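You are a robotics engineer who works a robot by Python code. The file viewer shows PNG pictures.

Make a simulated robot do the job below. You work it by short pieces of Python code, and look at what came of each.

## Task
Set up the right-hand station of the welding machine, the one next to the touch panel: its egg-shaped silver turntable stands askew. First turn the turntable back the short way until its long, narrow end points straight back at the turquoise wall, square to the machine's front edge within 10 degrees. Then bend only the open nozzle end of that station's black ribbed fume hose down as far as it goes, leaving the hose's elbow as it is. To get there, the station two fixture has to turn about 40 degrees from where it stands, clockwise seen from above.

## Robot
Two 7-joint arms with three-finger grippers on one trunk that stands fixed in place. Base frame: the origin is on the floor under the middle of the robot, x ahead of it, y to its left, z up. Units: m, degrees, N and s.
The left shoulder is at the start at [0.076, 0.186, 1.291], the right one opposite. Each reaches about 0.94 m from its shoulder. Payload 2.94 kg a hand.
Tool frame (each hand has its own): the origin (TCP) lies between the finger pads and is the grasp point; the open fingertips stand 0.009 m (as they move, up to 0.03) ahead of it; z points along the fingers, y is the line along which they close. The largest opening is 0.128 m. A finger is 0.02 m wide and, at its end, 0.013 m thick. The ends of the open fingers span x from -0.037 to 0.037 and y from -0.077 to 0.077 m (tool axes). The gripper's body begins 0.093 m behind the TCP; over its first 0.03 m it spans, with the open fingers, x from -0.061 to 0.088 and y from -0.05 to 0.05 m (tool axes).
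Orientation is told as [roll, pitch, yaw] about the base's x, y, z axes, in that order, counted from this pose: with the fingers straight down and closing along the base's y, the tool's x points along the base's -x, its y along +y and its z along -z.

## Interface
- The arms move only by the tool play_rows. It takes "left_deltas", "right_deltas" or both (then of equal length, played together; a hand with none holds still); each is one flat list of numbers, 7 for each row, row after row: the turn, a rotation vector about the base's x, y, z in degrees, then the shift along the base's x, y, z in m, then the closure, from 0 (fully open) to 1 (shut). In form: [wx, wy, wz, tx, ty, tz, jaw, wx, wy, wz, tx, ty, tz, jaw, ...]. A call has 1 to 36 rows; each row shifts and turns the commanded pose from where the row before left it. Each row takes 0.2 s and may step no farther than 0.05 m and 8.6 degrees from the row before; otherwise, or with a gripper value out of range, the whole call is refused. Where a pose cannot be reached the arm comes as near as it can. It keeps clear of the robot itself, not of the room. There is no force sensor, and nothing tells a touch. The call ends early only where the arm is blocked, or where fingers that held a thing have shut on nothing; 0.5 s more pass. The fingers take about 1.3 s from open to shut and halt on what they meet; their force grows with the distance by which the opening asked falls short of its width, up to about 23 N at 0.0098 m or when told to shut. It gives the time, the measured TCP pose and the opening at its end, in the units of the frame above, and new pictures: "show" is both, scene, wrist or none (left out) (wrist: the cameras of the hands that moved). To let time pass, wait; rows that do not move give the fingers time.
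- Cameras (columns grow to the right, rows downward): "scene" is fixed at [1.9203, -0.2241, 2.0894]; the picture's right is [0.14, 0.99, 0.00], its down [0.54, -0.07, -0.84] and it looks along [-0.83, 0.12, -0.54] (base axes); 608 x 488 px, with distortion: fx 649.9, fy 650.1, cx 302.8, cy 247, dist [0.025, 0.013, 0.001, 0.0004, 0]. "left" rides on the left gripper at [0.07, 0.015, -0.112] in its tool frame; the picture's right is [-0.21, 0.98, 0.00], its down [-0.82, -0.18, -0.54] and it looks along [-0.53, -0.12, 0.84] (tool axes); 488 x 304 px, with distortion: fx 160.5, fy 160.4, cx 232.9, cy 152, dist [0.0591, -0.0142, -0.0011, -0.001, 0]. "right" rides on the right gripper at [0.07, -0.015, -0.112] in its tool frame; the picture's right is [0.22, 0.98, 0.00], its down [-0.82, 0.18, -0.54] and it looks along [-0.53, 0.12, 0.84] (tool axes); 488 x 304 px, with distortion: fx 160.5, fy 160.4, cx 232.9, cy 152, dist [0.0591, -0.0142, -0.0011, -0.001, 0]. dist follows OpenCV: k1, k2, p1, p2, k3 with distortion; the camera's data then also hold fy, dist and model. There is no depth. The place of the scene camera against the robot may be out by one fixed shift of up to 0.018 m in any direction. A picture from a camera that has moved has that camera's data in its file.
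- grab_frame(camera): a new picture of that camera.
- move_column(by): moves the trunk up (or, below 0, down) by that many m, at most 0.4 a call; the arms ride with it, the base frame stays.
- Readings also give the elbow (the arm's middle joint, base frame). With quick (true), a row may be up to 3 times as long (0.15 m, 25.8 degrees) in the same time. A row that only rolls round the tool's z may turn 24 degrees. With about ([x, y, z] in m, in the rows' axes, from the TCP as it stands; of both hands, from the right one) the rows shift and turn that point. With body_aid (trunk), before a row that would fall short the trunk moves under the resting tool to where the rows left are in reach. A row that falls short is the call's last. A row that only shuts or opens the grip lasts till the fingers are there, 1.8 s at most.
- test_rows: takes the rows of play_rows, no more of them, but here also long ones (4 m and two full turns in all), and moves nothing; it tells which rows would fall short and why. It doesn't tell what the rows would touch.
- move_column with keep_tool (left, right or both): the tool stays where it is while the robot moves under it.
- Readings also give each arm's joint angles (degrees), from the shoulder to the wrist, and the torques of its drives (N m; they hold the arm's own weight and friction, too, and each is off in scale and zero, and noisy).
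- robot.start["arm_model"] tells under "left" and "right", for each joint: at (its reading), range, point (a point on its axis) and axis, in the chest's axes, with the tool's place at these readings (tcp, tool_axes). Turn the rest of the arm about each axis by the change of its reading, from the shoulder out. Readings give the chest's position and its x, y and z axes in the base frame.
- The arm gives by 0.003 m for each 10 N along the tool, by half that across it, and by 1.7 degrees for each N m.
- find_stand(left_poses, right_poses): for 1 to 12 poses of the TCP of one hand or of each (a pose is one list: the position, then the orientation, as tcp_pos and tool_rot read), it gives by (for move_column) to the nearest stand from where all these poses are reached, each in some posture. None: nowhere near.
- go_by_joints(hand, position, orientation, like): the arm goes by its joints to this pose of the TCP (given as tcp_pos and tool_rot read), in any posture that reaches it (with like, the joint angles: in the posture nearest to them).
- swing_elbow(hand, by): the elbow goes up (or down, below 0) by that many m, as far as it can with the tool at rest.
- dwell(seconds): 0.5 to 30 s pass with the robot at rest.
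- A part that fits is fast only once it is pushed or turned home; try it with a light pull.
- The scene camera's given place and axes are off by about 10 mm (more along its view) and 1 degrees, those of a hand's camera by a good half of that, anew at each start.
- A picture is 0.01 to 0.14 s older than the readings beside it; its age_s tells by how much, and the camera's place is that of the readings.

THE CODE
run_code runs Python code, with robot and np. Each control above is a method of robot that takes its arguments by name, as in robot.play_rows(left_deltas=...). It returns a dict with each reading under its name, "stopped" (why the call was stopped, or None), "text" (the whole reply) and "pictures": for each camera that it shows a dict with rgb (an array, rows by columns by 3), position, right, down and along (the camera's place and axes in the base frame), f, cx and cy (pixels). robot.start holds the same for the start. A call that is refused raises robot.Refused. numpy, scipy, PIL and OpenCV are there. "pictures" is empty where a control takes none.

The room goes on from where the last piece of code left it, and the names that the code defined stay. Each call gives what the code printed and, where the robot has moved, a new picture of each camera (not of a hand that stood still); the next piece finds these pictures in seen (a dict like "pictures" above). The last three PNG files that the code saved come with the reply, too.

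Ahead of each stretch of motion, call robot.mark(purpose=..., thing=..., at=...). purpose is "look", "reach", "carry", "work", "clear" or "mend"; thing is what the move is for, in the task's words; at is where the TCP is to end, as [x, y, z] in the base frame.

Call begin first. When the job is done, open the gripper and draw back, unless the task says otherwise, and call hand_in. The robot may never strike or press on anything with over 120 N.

Request:
begin()

```text
The code runs in /workdir/runs/start0.
t: 0.0
left_tcp_pos: [0.4571, 0.1709, 1.4685]
left_tool_rot: [0.0, 0.0, 0.0]
left_finger_gap: 0.128
left_joint angles: [164.3, 71.5, -98.7, 83.7, -46.8, 115.2, -129.7]
left_joint torques: [14.47, -3.09, 7.08, -4.85, -0.04, 0.06, 0.14]
left_elbow: [0.2512, 0.3851, 1.542]
right_tcp_pos: [0.3565, -0.2076, 1.4423]
right_tool_rot: [0.0, -0.1, 0.0]
right_finger_gap: 0.1281
right_joint angles: [22.6, 143.1, 38.6, 95.5, -30.7, 107.7, -138.4]
right_joint torques: [9.06, 7.89, 5.28, -7.18, -0.06, -0.09, 0.0]
right_elbow: [0.114, -0.4061, 1.5504]
trunk travel left (down, up): [-0.469, 0.079]
chest position: [0.0364, 0.0013, 1.263]
chest axes: [[0.9272, -0.0002, -0.3745], [0.0002, 1.0, 0.0], [0.3745, -0.0001, 0.9272]]
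at 0 s; pictures: scene, right, left
```

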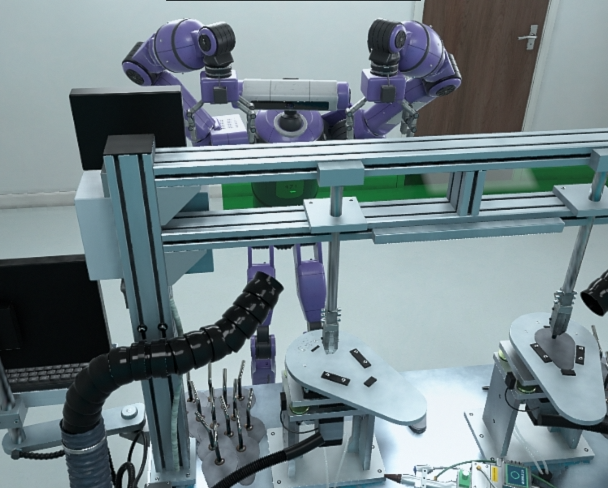

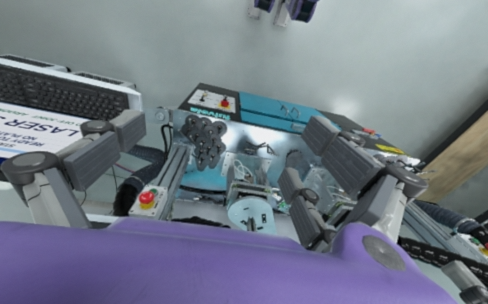

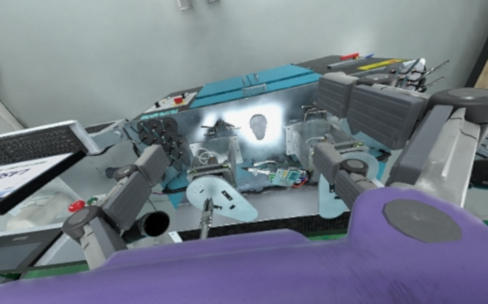

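```python
import cv2, pprint
from PIL import Image
S=robot.start
print(S.keys())
for k,p in S['pictures'].items():
    print(k,{a:b for a,b in p.items() if a!='rgb'})
pprint.pprint(S['arm_model'])
def save(p,name,s=2,box=None):
    im=Image.fromarray(p['rgb'] if isinstance(p,dict) else p)
    if box: im=im.crop(box)
    im=im.resize((int(im.width*s),int(im.height*s)),Image.LANCZOS); im.save(name)
P0=S['pictures']
save(P0['scene'],'s.png',2.5);save(P0['left'],'l.png',3);save(P0['right'],'r.png',3)
```

```text
dict_keys(['stopped', 'text', 't', 'left_tcp_pos', 'left_tool_rot', 'left_finger_gap', 'left_joint angles', 'left_joint torques', 'left_elbow', 'right_tcp_pos', 'right_tool_rot', 'right_finger_gap', 'right_joint angles', 'right_joint torques', 'right_elbow', 'trunk travel left (down, up)', 'chest position', 'chest axes', 'pictures', 'arm_model'])
scene {'position': array([ 1.9203, -0.2241,  2.0894]), 'right': array([0.1366, 0.9906, 0.    ]), 'down': array([ 0.5351, -0.0738, -0.8416]), 'along': array([-0.8337,  0.115 , -0.5401]), 'f': 649.9, 'cx': 302.8, 'cy': 247.0, 'fy': 650.1, 'dist': array([0.025 , 0.013 , 0.001 , 0.0004, 0.    ]), 'model': 'radial', 'age_s': 0.05}
right {'position': array([ 0.2852, -0.2218,  1.5554]), 'right': array([-2.125e-01,  9.771e-01, -2.000e-04]), 'down': array([0.821 , 0.1786, 0.5424]), 'along': array([ 0.53  ,  0.1152, -0.8401]), 'f': 160.5, 'cx': 232.9, 'cy': 152.0, 'fy': 160.4, 'dist': array([ 0.0591, -0.0142, -0.0011, -0.001 ,  0.    ]), 'model': 'radial', 'age_s': 0.049}
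left {'position': array([0.3873, 0.1867, 1.5799]), 'right': array([ 0.2132,  0.977 , -0.0015]), 'down': array([ 0.8218, -0.1785,  0.5411]), 'along': array([ 0.5283, -0.1165, -0.841 ]), 'f': 160.5, 'cx': 232.9, 'cy': 152.0, 'fy': 160.4, 'dist': array([ 0.0591, -0.0142, -0.0011, -0.001 ,  0.    ]), 'model': 'radial', 'age_s': 0.026}
{'left': {'at': [164.35, 71.47, -98.66, 83.68, -46.84, 115.16, -129.66],
          'axis': [[0.0, -0.9553, -0.2955],
                   [-0.9629, -0.0797, 0.2578],
                   [-0.1575, -0.6096, -0.7769],
                   [0.919, 0.1975, -0.3413],
                   [-0.3767, 0.696, -0.6114],
                   [0.7137, 0.6388, 0.2874],
                   [-0.3744, 0.0011, 0.9273]],
          'point': [[0.02, 0.1256, 0.0],
                    [0.0258, 0.1861, 0.0404],
                    [0.043, 0.2526, 0.1253],
                    [0.0945, 0.3839, 0.3398],
                    [0.1386, 0.3307, 0.4278],
                    [0.2247, 0.1717, 0.5675],
                    [0.2453, 0.1716, 0.5165]],
          'range': [[-66.0, 170.0],
                    [-23.0, 147.0],
                    [-147.0, 147.0],
                    [2.0, 144.0],
                    [-164.0, 164.0],
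                    [-115.0, 115.0],
                    [-172.0, 172.0]],
          'slides': [False, False, False, False, False, False, False],
          'tcp': [0.3138, 0.1714, 0.3468],
          'tool_axes': [[-0.9273, -0.0007, -0.3744],
                        [-0.0002, 1.0, -0.0013],
                        [0.3744, -0.0011, -0.9273]]},
 'right': {'at': [22.62, 143.1, 38.59, 95.47, -30.72, 107.72, -138.36],
           'axis': [[0.0, -0.9553, 0.2955],
                    [-0.9231, -0.1137, -0.3675],
                    [-0.2256, -0.6138, 0.7565],
                    [-0.8193, 0.5397, 0.1935],
                    [0.5462, 0.6321, 0.5496],
                    [-0.6153, 0.748, -0.2488],
                    [0.3752, 0.0003, -0.927]],
           'point': [[0.02, -0.1256, 0.0],
                     [0.0283, -0.1981, 0.0016],
                     [0.0037, -0.2651, 0.0842],
                     [-0.0373, -0.4035, 0.2965],
                     [0.016, -0.3529, 0.381],
                     [0.1407, -0.2085, 0.5066],
                     [0.1614, -0.2085, 0.4556]],
           'range': [[-66.0, 170.0],
                     [-23.0, 147.0],
                     [-147.0, 147.0],
                     [2.0, 144.0],
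                     [-164.0, 164.0],
                     [-115.0, 115.0],
                     [-172.0, 172.0]],
           'slides': [False, False, False, False, False, False, False],
           'tcp': [0.23, -0.2084, 0.286],
           'tool_axes': [[-0.927, 0.0009, -0.3752],
                         [0.0007, 1.0, 0.0006],
                         [0.3752, 0.0003, -0.927]]}}
at 0 s; pictures: s.png, l.png, r.png
```

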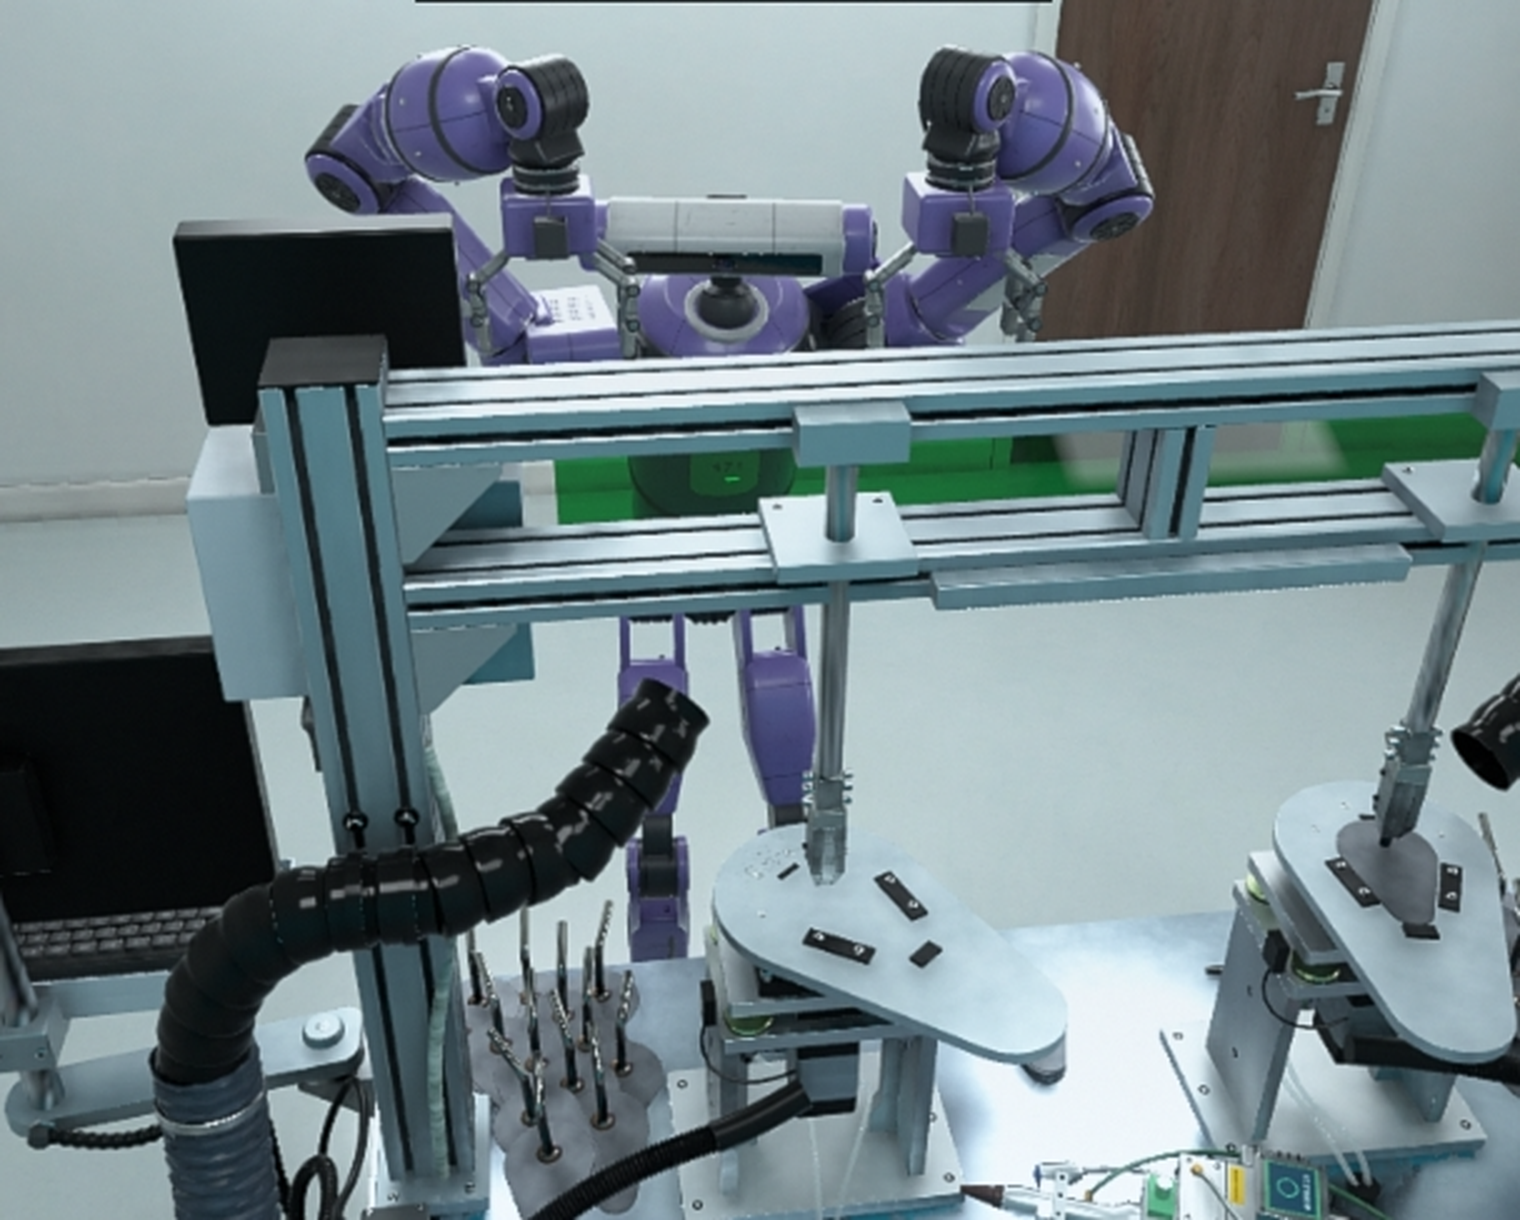

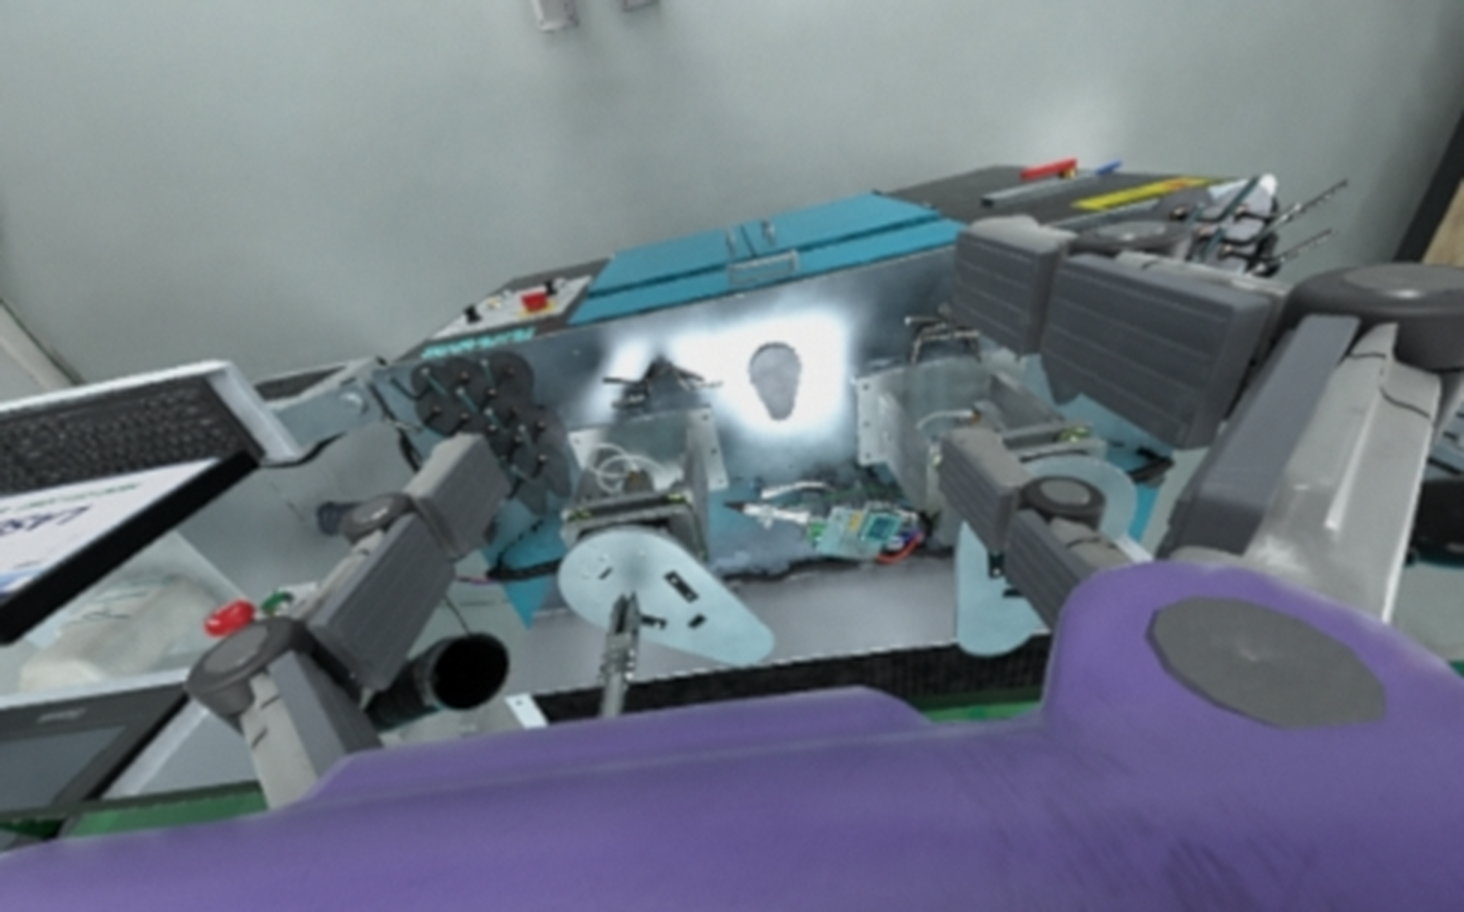

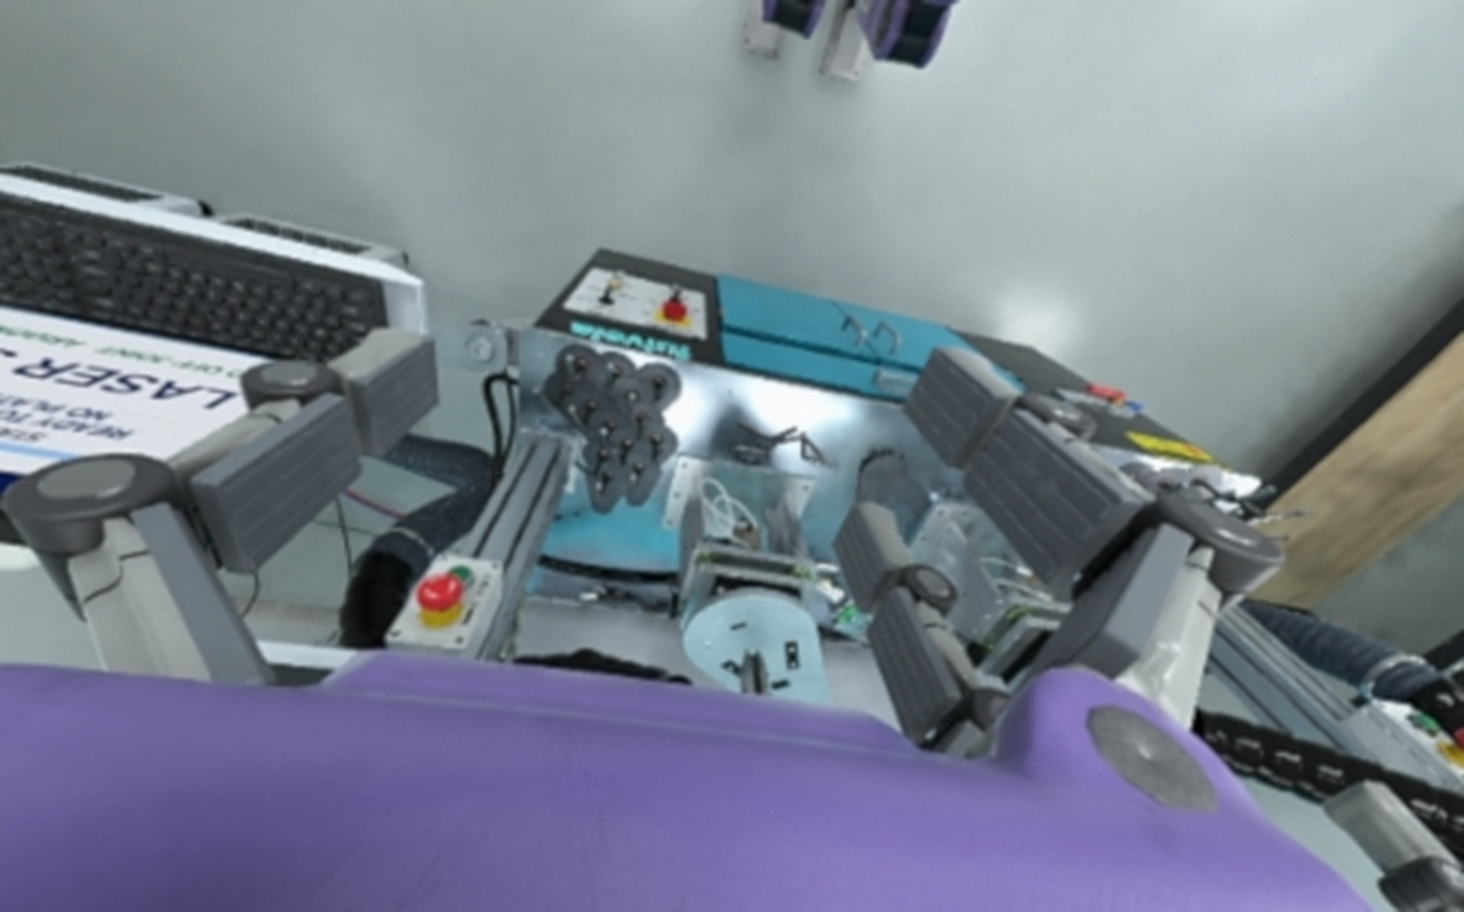

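```python
from PIL import ImageDraw
from scipy.spatial.transform import Rotation as R
def K(p): return np.array([[p['f'],0,p['cx']],[0,p.get('fy',p['f']),p['cy']],[0,0,1.]])
def ray(p,uv):
    n=cv2.undistortPointsIter(np.array([[uv]],float),K(p),np.array(p['dist'],float),None,None,(3,100,1e-9))[0,0]
    d=n[0]*p['right']+n[1]*p['down']+p['along']; return np.array(p['position']),d/np.linalg.norm(d)
def proj(p,X):
    X=np.atleast_2d(np.array(X,float))-p['position']
    c=np.stack([X@p['right'],X@p['down'],X@p['along']],1)
    return cv2.projectPoints(c,np.zeros(3),np.zeros(3),K(p),np.array(p['dist'],float))[0][:,0]
def tri(*obs):
    A=np.zeros((3,3));b=np.zeros(3);rs=[ray(p,uv) for p,uv in obs]
    for o,d in rs:
        M=np.eye(3)-np.outer(d,d);A+=M;b+=M@o
    X=np.linalg.solve(A,b)
    return X.round(4),[round(float(np.linalg.norm(np.cross(X-o,d))),4) for o,d in rs]
def onz(p,uv,z):
    o,d=ray(p,uv);return (o+d*(z-o[2])/d[2]).round(4)
def onx(p,uv,x):
    o,d=ray(p,uv);return (o+d*(x-o[0])/d[0]).round(4)
def crop(p,name,box,s=8,step=10,pts=None,gamma=1):
    a=p['rgb']
    if gamma!=1: a=(255*(a/255.)**gamma).astype(np.uint8)
    im=Image.fromarray(a).crop(box); im=im.resize((im.width*s,im.height*s),Image.BICUBIC)
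    d=ImageDraw.Draw(im)
    for u in range((box[0]//step+1)*step,box[2],step):
        x=(u-box[0]+.5)*s; d.line([x,0,x,8],fill='yellow'); d.text((x+2,8),str(u),fill='red')
        for v in range((box[1]//step+1)*step,box[3],step):
            y=(v-box[1]+.5)*s; d.ellipse([x-1,y-1,x+1,y+1],fill='orange')
    for v in range((box[1]//step+1)*step,box[3],step):
        y=(v-box[1]+.5)*s; d.line([0,y,8,y],fill='yellow'); d.text((10,y-5),str(v),fill='red')
    if pts is not None:
        for u,v in pts:
            x=(u-box[0]+.5)*s;y=(v-box[1]+.5)*s; d.ellipse([x-2,y-2,x+2,y+2],fill='magenta')
    im.save(name)
crop(P0['scene'],'a.png',(270,300,440,450),7)
crop(P0['left'],'b.png',(110,140,280,260),7)
crop(P0['right'],'c.png',(190,150,310,250),9)
```

```text
at 0 s; pictures: a.png, b.png, c.png
```

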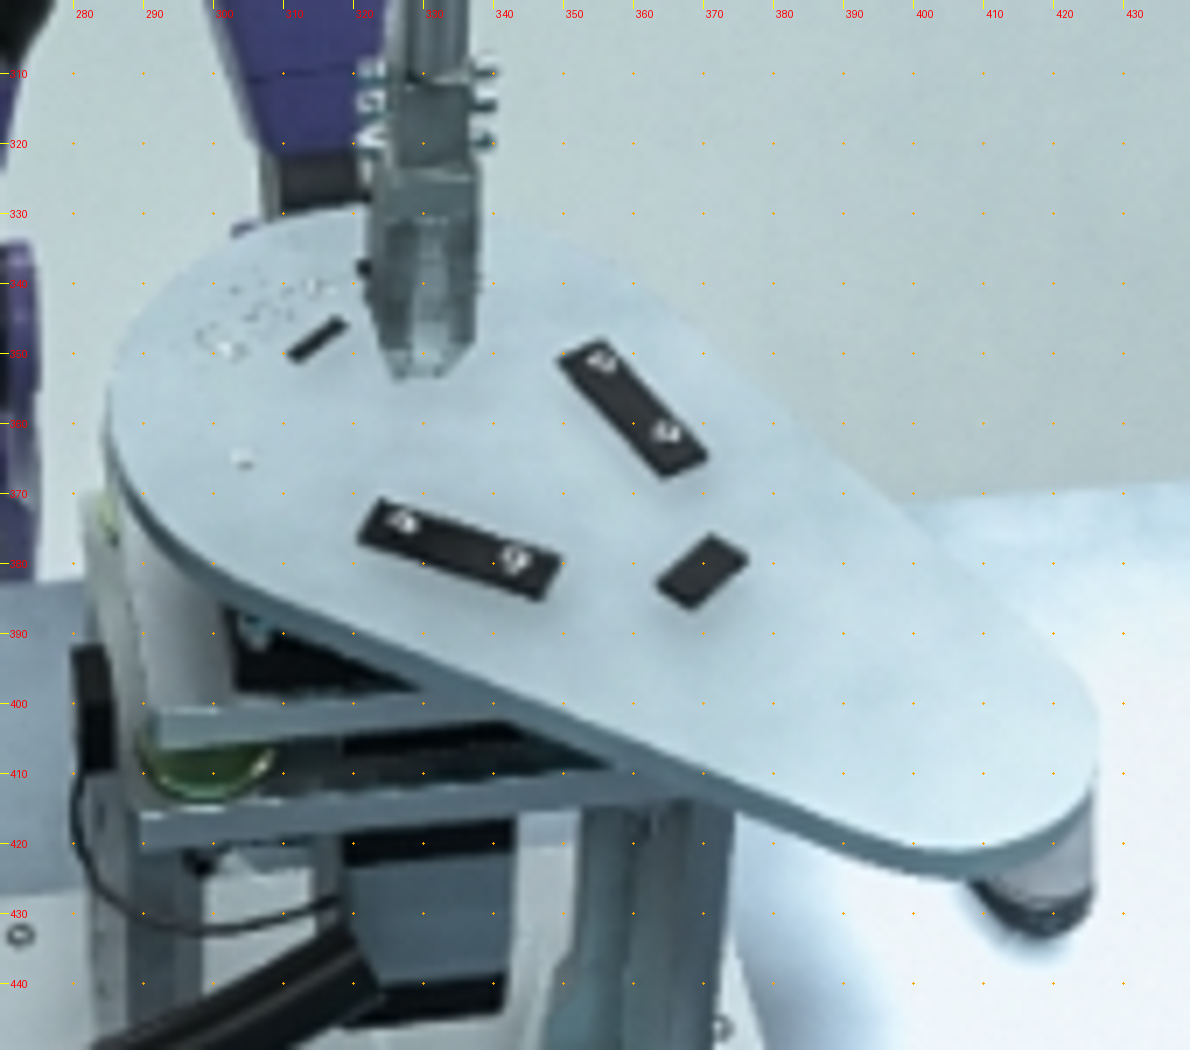

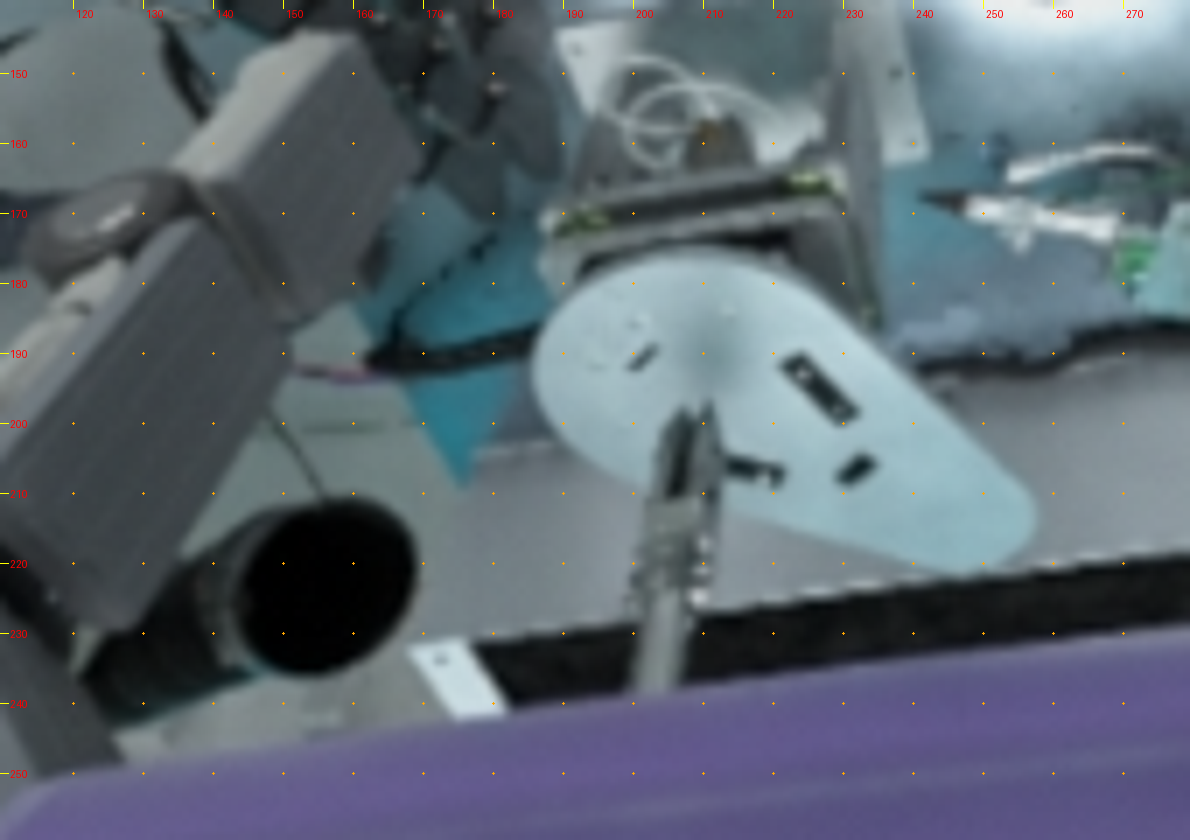

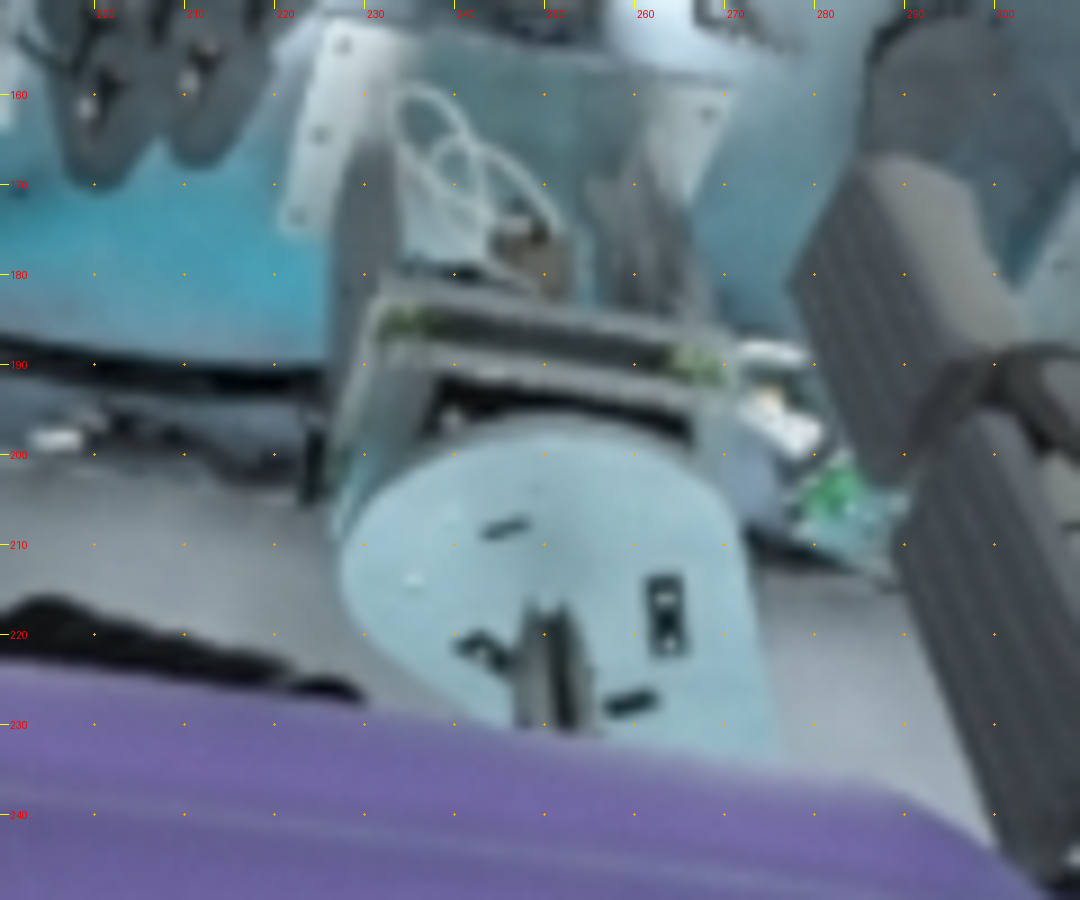

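```python
s,l,r=P0['scene'],P0['left'],P0['right']
F={'small':[(314.8,348),(201.3,190.6),(245.6,208.3)],'mid':[(369.8,381),(231.9,206.6),(259.7,227.7)],'long':[(360,357.6),(226.6,195.1),(263.5,218)]}
for k,v in F.items():
    print(k,tri((s,v[0]),(l,v[1]),(r,v[2])),tri((l,v[1]),(r,v[2])),tri((s,v[0]),(l,v[1])))
print('rod tip',tri((s,(329.5,353)),(l,(209,197)),(r,(250.5,216.5))))
print('nozzle',tri((s,(271,279)),(l,(156,223.5))))
crop(s,'a.png',(50,250,300,460),5,gamma=.55)
crop(l,'b.png',(0,150,200,300),6,gamma=.6)
crop(r,'c.png',(90,130,250,250),7,gamma=.6)
```

```text
small (array([ 0.8332, -0.046 ,  1.1125]), [0.002, 0.0038, 0.003]) (array([ 0.8403, -0.0459,  1.1059]), [0.0018, 0.0018]) (array([ 0.8341, -0.045 ,  1.1146]), [0.0023, 0.0023])
mid (array([0.9522, 0.0535, 1.1137]), [0.0027, 0.0057, 0.0044]) (array([0.965 , 0.0556, 1.1043]), [0.0029, 0.0029]) (array([0.9533, 0.0545, 1.1167]), [0.0036, 0.0036])
long (array([0.8787, 0.0479, 1.1135]), [0.0024, 0.0048, 0.0037]) (array([0.8884, 0.0497, 1.1054]), [0.0024, 0.0024]) (array([0.8797, 0.0489, 1.1161]), [0.003, 0.003])
rod tip (array([ 0.8647, -0.0188,  1.1242]), [0.0007, 0.0018, 0.0016])
nozzle (array([ 0.7815, -0.1377,  1.2772]), [0.0019, 0.0019])
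at 0 s; pictures: a.png, b.png, c.png
```

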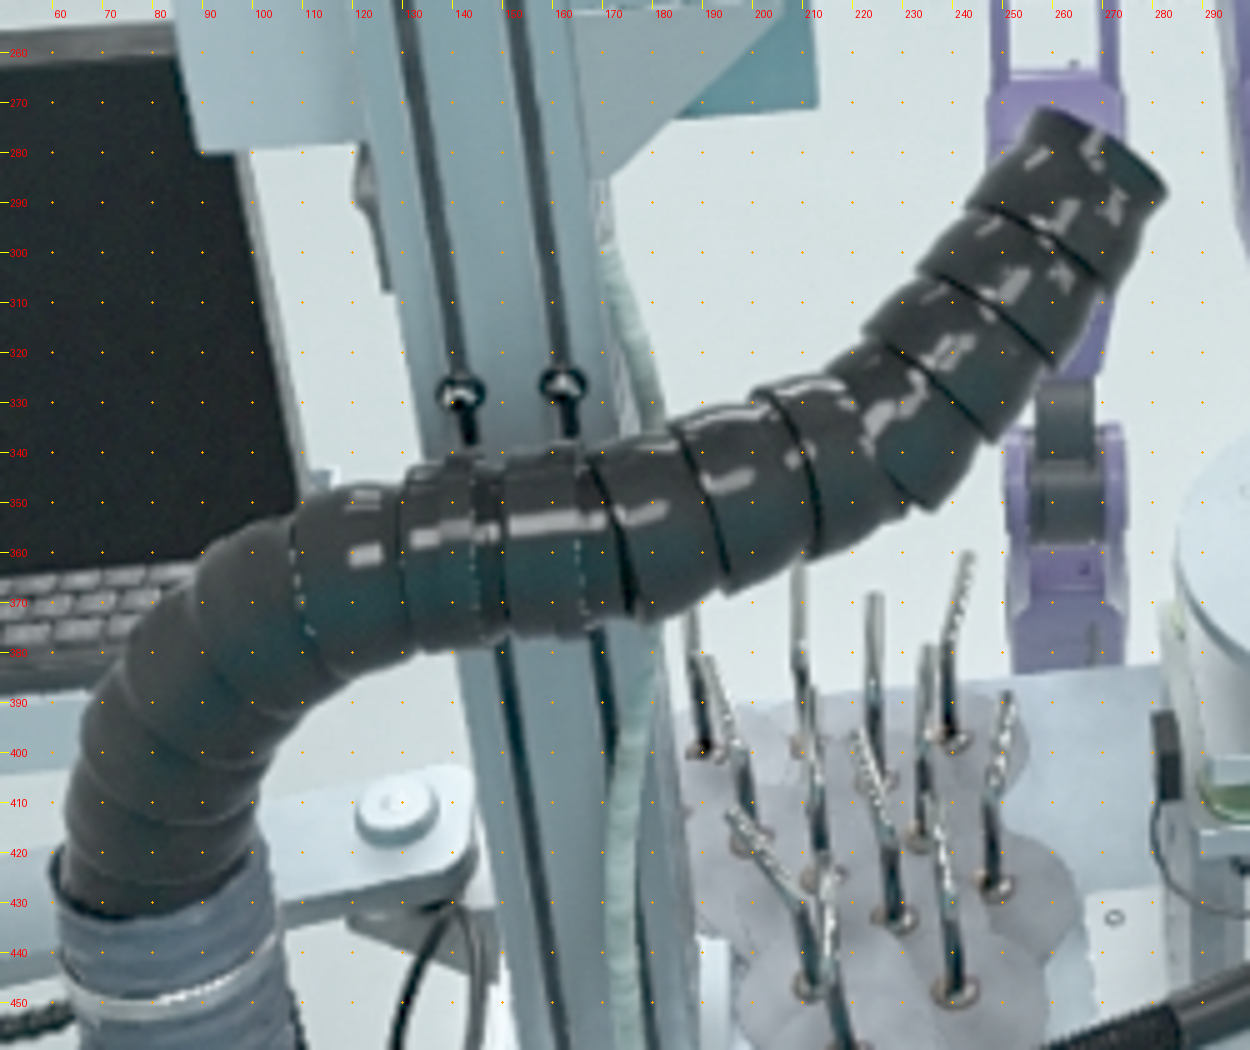

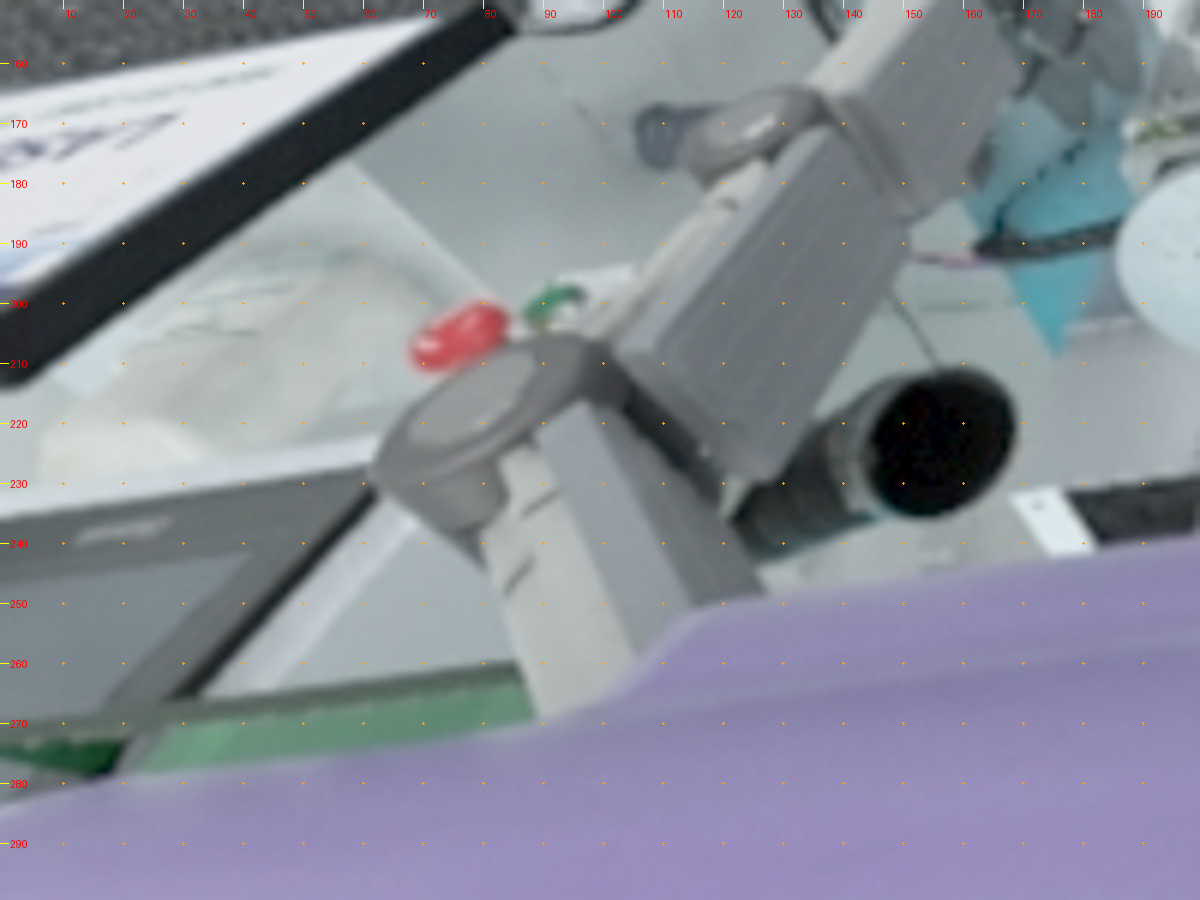

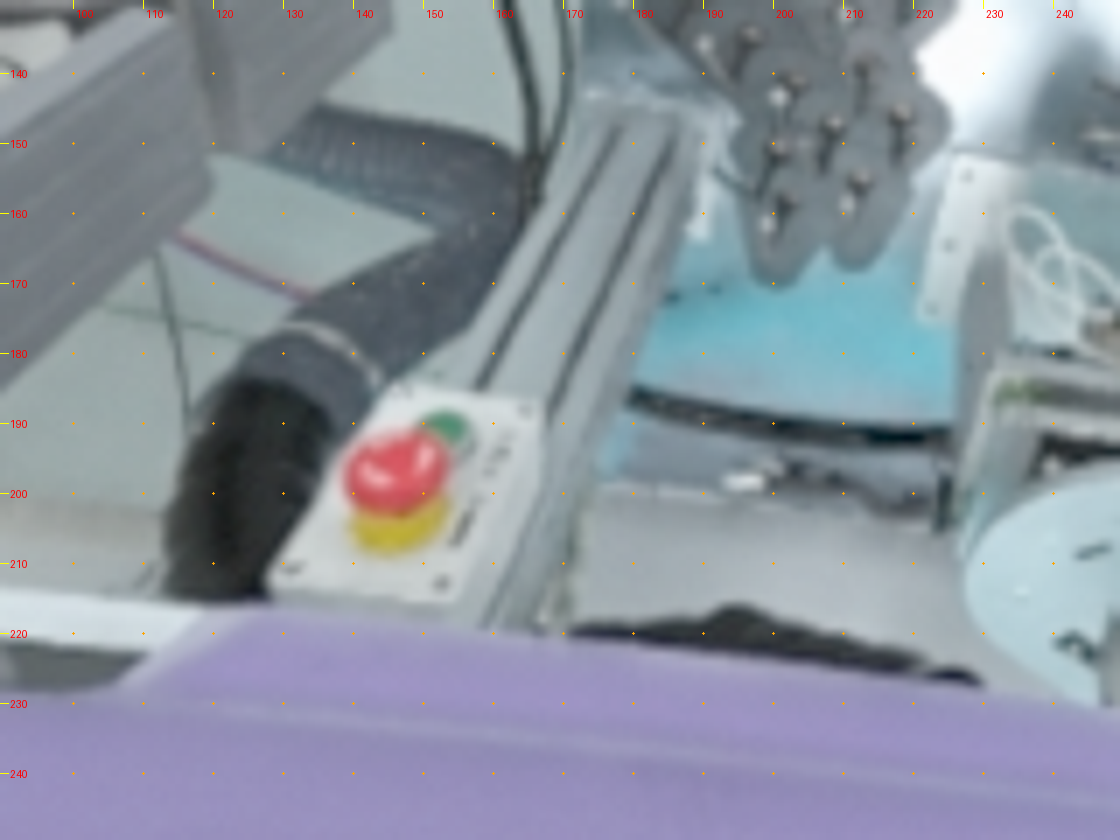

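```python
def ortho(p,z,name=None,xr=(0.7,1.15),yr=(-0.2,0.25),res=0.0005,grid=0.05):
    xs=np.arange(xr[1],xr[0],-res);ys=np.arange(yr[1],yr[0],-res)
    X,Y=np.meshgrid(xs,ys,indexing='ij')
    c=np.stack([X,Y,np.full_like(X,z)],-1)-p['position']
    a=c@p['right']/(c@p['along']);b=c@p['down']/(c@p['along']);k1,k2,p1,p2,k3=p['dist'];r2=a*a+b*b;f=1+k1*r2+k2*r2*r2
    u=(a*f+2*p1*a*b+p2*(r2+2*a*a))*p['f']+p['cx'];v=(b*f+p1*(r2+2*b*b)+2*p2*a*b)*p['fy']+p['cy']
    o=cv2.remap(p['rgb'],u.astype(np.float32),v.astype(np.float32),cv2.INTER_CUBIC)
    im=Image.fromarray(o);d=ImageDraw.Draw(im)
    for x in np.arange(np.ceil(xr[0]/grid)*grid,xr[1],grid):
        d.text((0,(xr[1]-x)/res),'%.2f'%x,fill='red')
        for y in np.arange(np.ceil(yr[0]/grid)*grid,yr[1],grid):
            U,V=(yr[1]-y)/res,(xr[1]-x)/res; d.ellipse([U-2,V-2,U+2,V+2],fill='red'); d.text((U,0),'%.2f'%y,fill='red')
    if name: im.save(name)
    return im
ortho(s,1.11,'a.png');ortho(l,1.11,'b.png')
crop(s,'c.png',(60,70,608,300),3,20)
print('estop',tri((l,(76,205.5)),(r,(146,196.5))))
print('estop front',tri((l,(535/3,300/3)),(r,(674/3,308/3))))
print('base plate screw',tri((l,(192,146.5)),(r,(227.6,154.5)),(s,(272.5,433))))
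print('pivot',tri((l,(353/3,403/3)),(r,(481/3,347/3)),(s,(128.5,410))))
```

```text
estop (array([ 0.7025, -0.3925,  1.2235]), [0.0012, 0.0012])
estop front (array([ 0.5838, -0.2116,  0.5334]), [0.004, 0.004])
base plate screw (array([ 0.7877, -0.1423,  0.8007]), [0.006, 0.0033, 0.0036])
pivot (array([ 0.6428, -0.5117,  0.7828]), [0.0064, 0.0023, 0.006])
at 0 s; pictures: a.png, b.png, c.png
```

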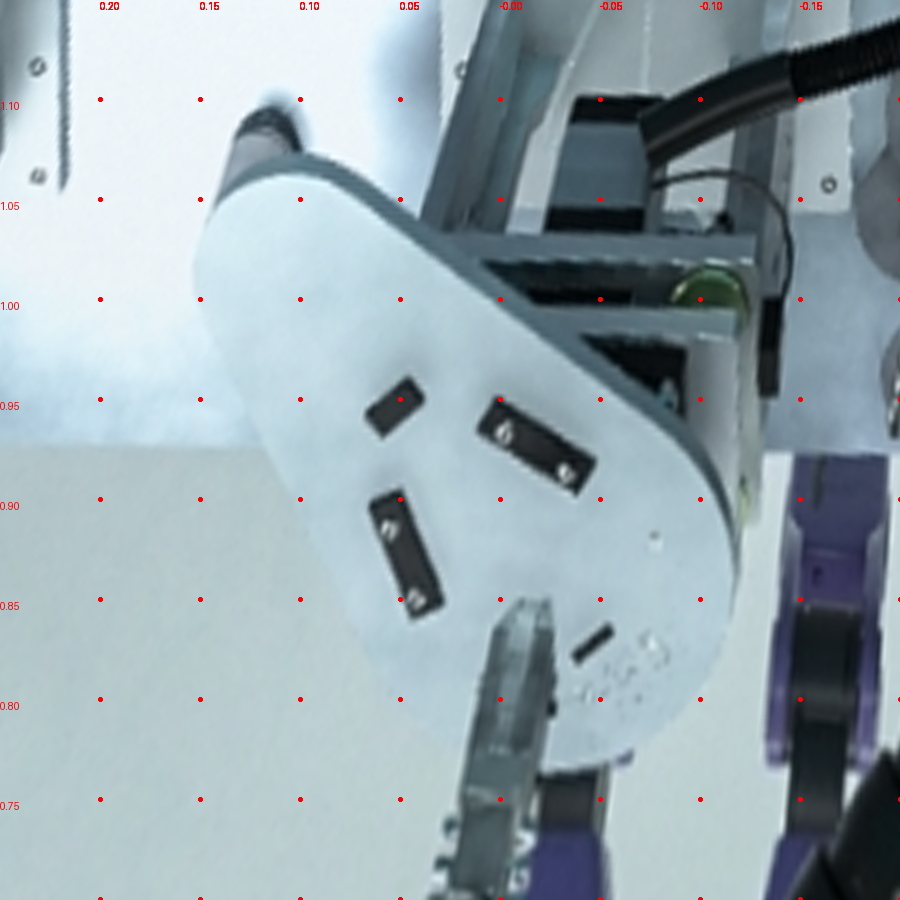

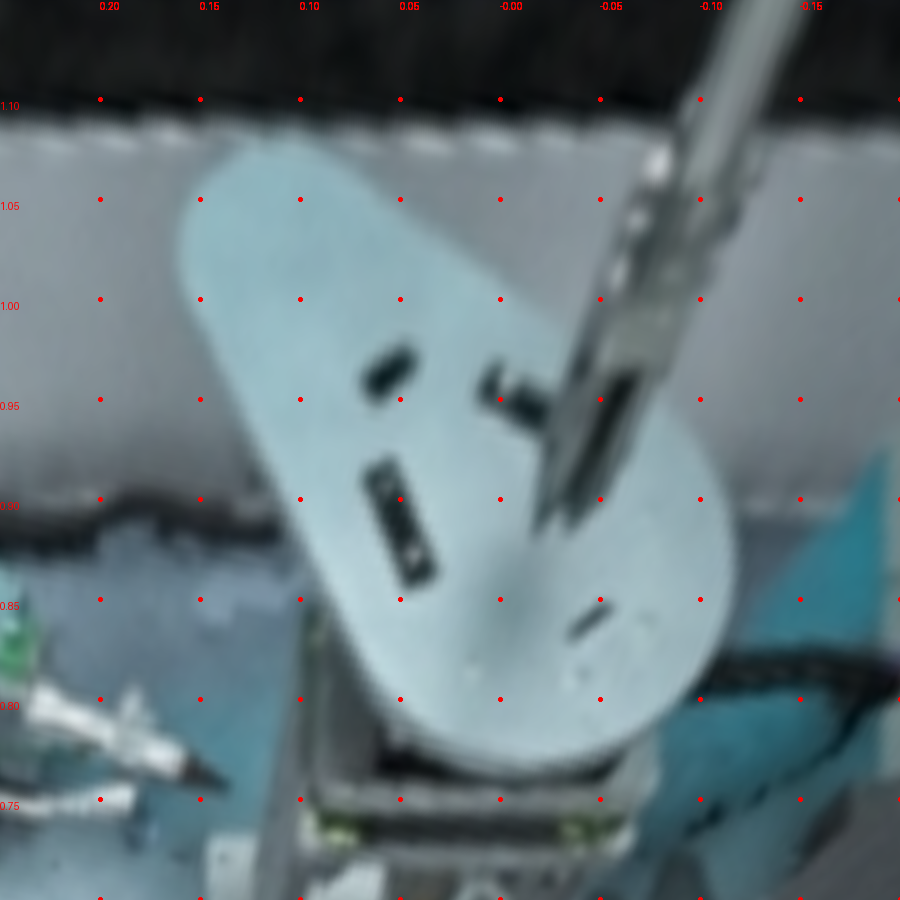

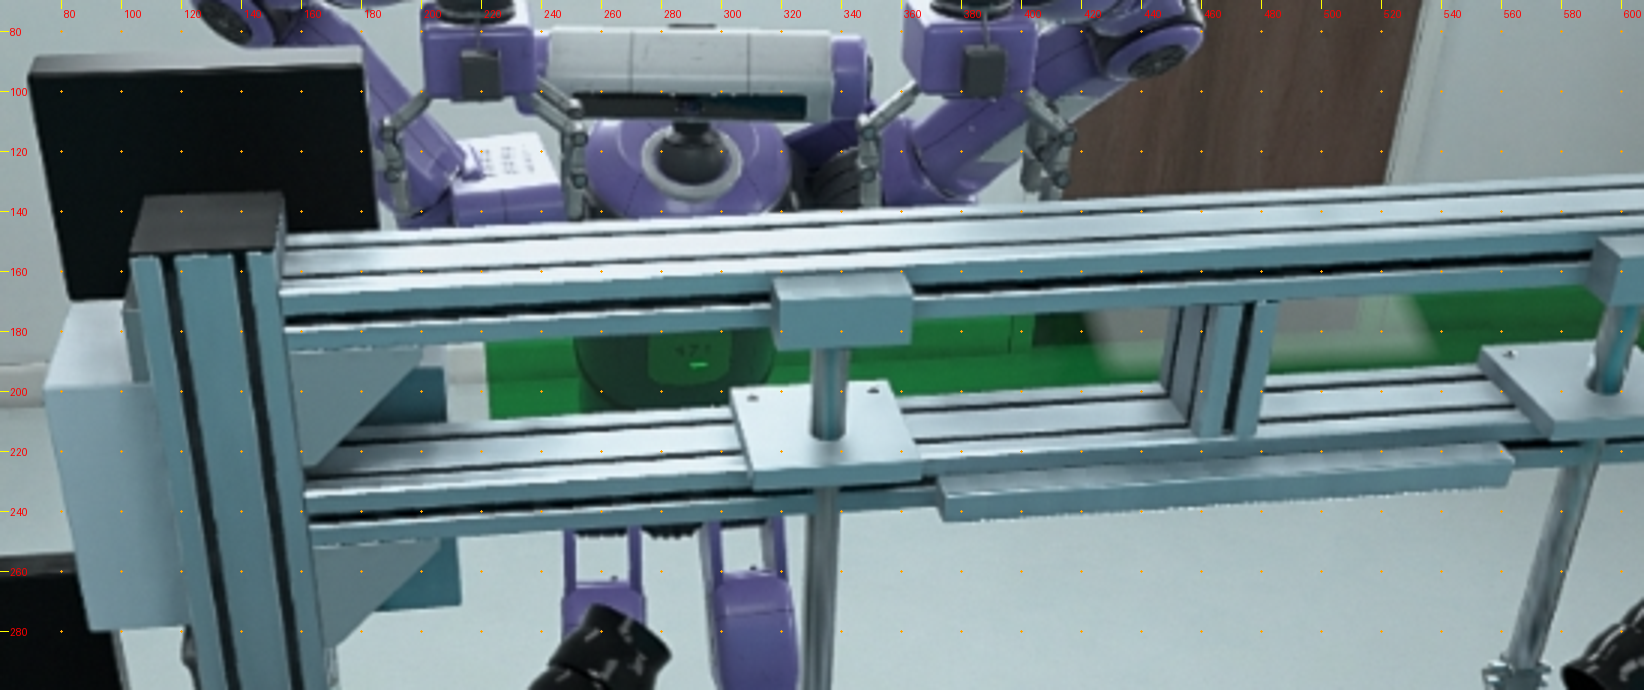

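```python
print('upper support front right',tri((s,(281.5,370.5)),(l,(187,177)),(r,(231,187.5))))
print('upper support front left',tri((l,(230,169.5)),(r,(271,193.5))))
for z in (1.04,1.05,1.06,1.07):
    print(z,onz(s,(281.5,370.5),z),onz(s,(292,401),z),onz(l,(187,177),z),onz(l,(230,169.5),z),onz(r,(231,187.5),z),onz(r,(271,193.5),z))
print('rod at lower plate',onx(s,(335.5,214),0.865),'top',onx(s,(337,172),0.865))
for x in (0.8,0.83,0.85):
    print('beam lower back edge',onx(s,(240,247),x),'post',onx(s,(170,300),x),onx(s,(130,300),x))
print('post base',onz(r,(175,146),0.8),onz(r,(188,146),0.8),onz(s,(155,473),0.8),onz(s,(189,471),0.8))
for x in (0.55,0.6,0.65,0.7,0.75):
    print('shield',x,onx(l,(85,262),x),onx(l,(20,272),x),onx(l,(330,232),x),onx(s,(222,209),x),onx(s,(222,248),x),'panel',onx(s,(212,271),x))
crop(l,'a.png',(0,200,488,304),3,20)
crop(s,'b.png',(490,250,608,460),5)
```

```text
upper support front right (array([ 0.8102, -0.1181,  1.0332]), [0.0029, 0.0059, 0.0054])
upper support front left (array([0.8204, 0.0784, 1.0201]), [0.0052, 0.0052])
1.04 [ 0.8155 -0.1213  1.04  ] [ 0.9129 -0.1089  1.04  ] [ 0.8119 -0.1142  1.04  ] [0.8113 0.0806 1.04  ] [ 0.796  -0.1194  1.04  ] [0.7936 0.0665 1.04  ]
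1.05 [ 0.826  -0.1223  1.05  ] [ 0.9225 -0.11    1.05  ] [ 0.804  -0.1086  1.05  ] [0.8034 0.0826 1.05  ] [ 0.786  -0.1214  1.05  ] [0.7838 0.0609 1.05  ]
1.06 [ 0.8366 -0.1232  1.06  ] [ 0.9321 -0.1111  1.06  ] [ 0.7962 -0.1031  1.06  ] [0.7956 0.0846 1.06  ] [ 0.7761 -0.1233  1.06  ] [0.7739 0.0553 1.06  ]
1.07 [ 0.8471 -0.1242  1.07  ] [ 0.9417 -0.1122  1.07  ] [ 0.7883 -0.0975  1.07  ] [0.7877 0.0865 1.07  ] [ 0.7662 -0.1253  1.07  ] [0.764  0.0497 1.07  ]
rod at lower plate [ 0.865  -0.0158  1.4748] top [ 0.865  -0.0154  1.5631]
beam lower back edge [ 0.8    -0.1986  1.375 ] post [ 0.8    -0.3517  1.2559] [ 0.8    -0.4327  1.2645]
beam lower back edge [ 0.83   -0.1993  1.3941] post [ 0.83   -0.3483  1.2783] [ 0.83   -0.4271  1.2866]
beam lower back edge [ 0.85   -0.1997  1.4068] post [ 0.85   -0.346   1.2931] [ 0.85   -0.4234  1.3013]
post base [ 0.7908 -0.4334  0.8   ] [ 0.7758 -0.3652  0.8   ] [ 0.8658 -0.4331  0.8   ] [ 0.8715 -0.3533  0.8   ]
shield 0.55 [ 0.55   -0.0149  1.49  ] [ 0.55   -0.0952  1.4917] [0.55   0.2442 1.4905] [ 0.55   -0.23    1.3267] [ 0.55   -0.2374  1.2165] panel [ 0.55   -0.267   1.1499]
shield 0.6 [ 0.6    -0.0768  1.4623] [ 0.6    -0.1818  1.4646] [0.6    0.2619 1.463 ] [ 0.6    -0.2298  1.3545] [ 0.6    -0.2369  1.2483] panel [ 0.6    -0.2654  1.1842]
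shield 0.65 [ 0.65   -0.1388  1.4347] [ 0.65   -0.2685  1.4375] [0.65   0.2796 1.4355] [ 0.65   -0.2296  1.3823] [ 0.65   -0.2364  1.2802] panel [ 0.65   -0.2638  1.2185]
shield 0.7 [ 0.7    -0.2007  1.4071] [ 0.7    -0.3551  1.4104] [0.7    0.2973 1.4081] [ 0.7    -0.2294  1.4102] [ 0.7    -0.2359  1.312 ] panel [ 0.7    -0.2623  1.2528]
shield 0.75 [ 0.75   -0.2627  1.3794] [ 0.75   -0.4417  1.3833] [0.75   0.315  1.3806] [ 0.75   -0.2292  1.438 ] [ 0.75   -0.2354  1.3439] panel [ 0.75   -0.2607  1.287 ]
at 0 s; pictures: a.png, b.png
```

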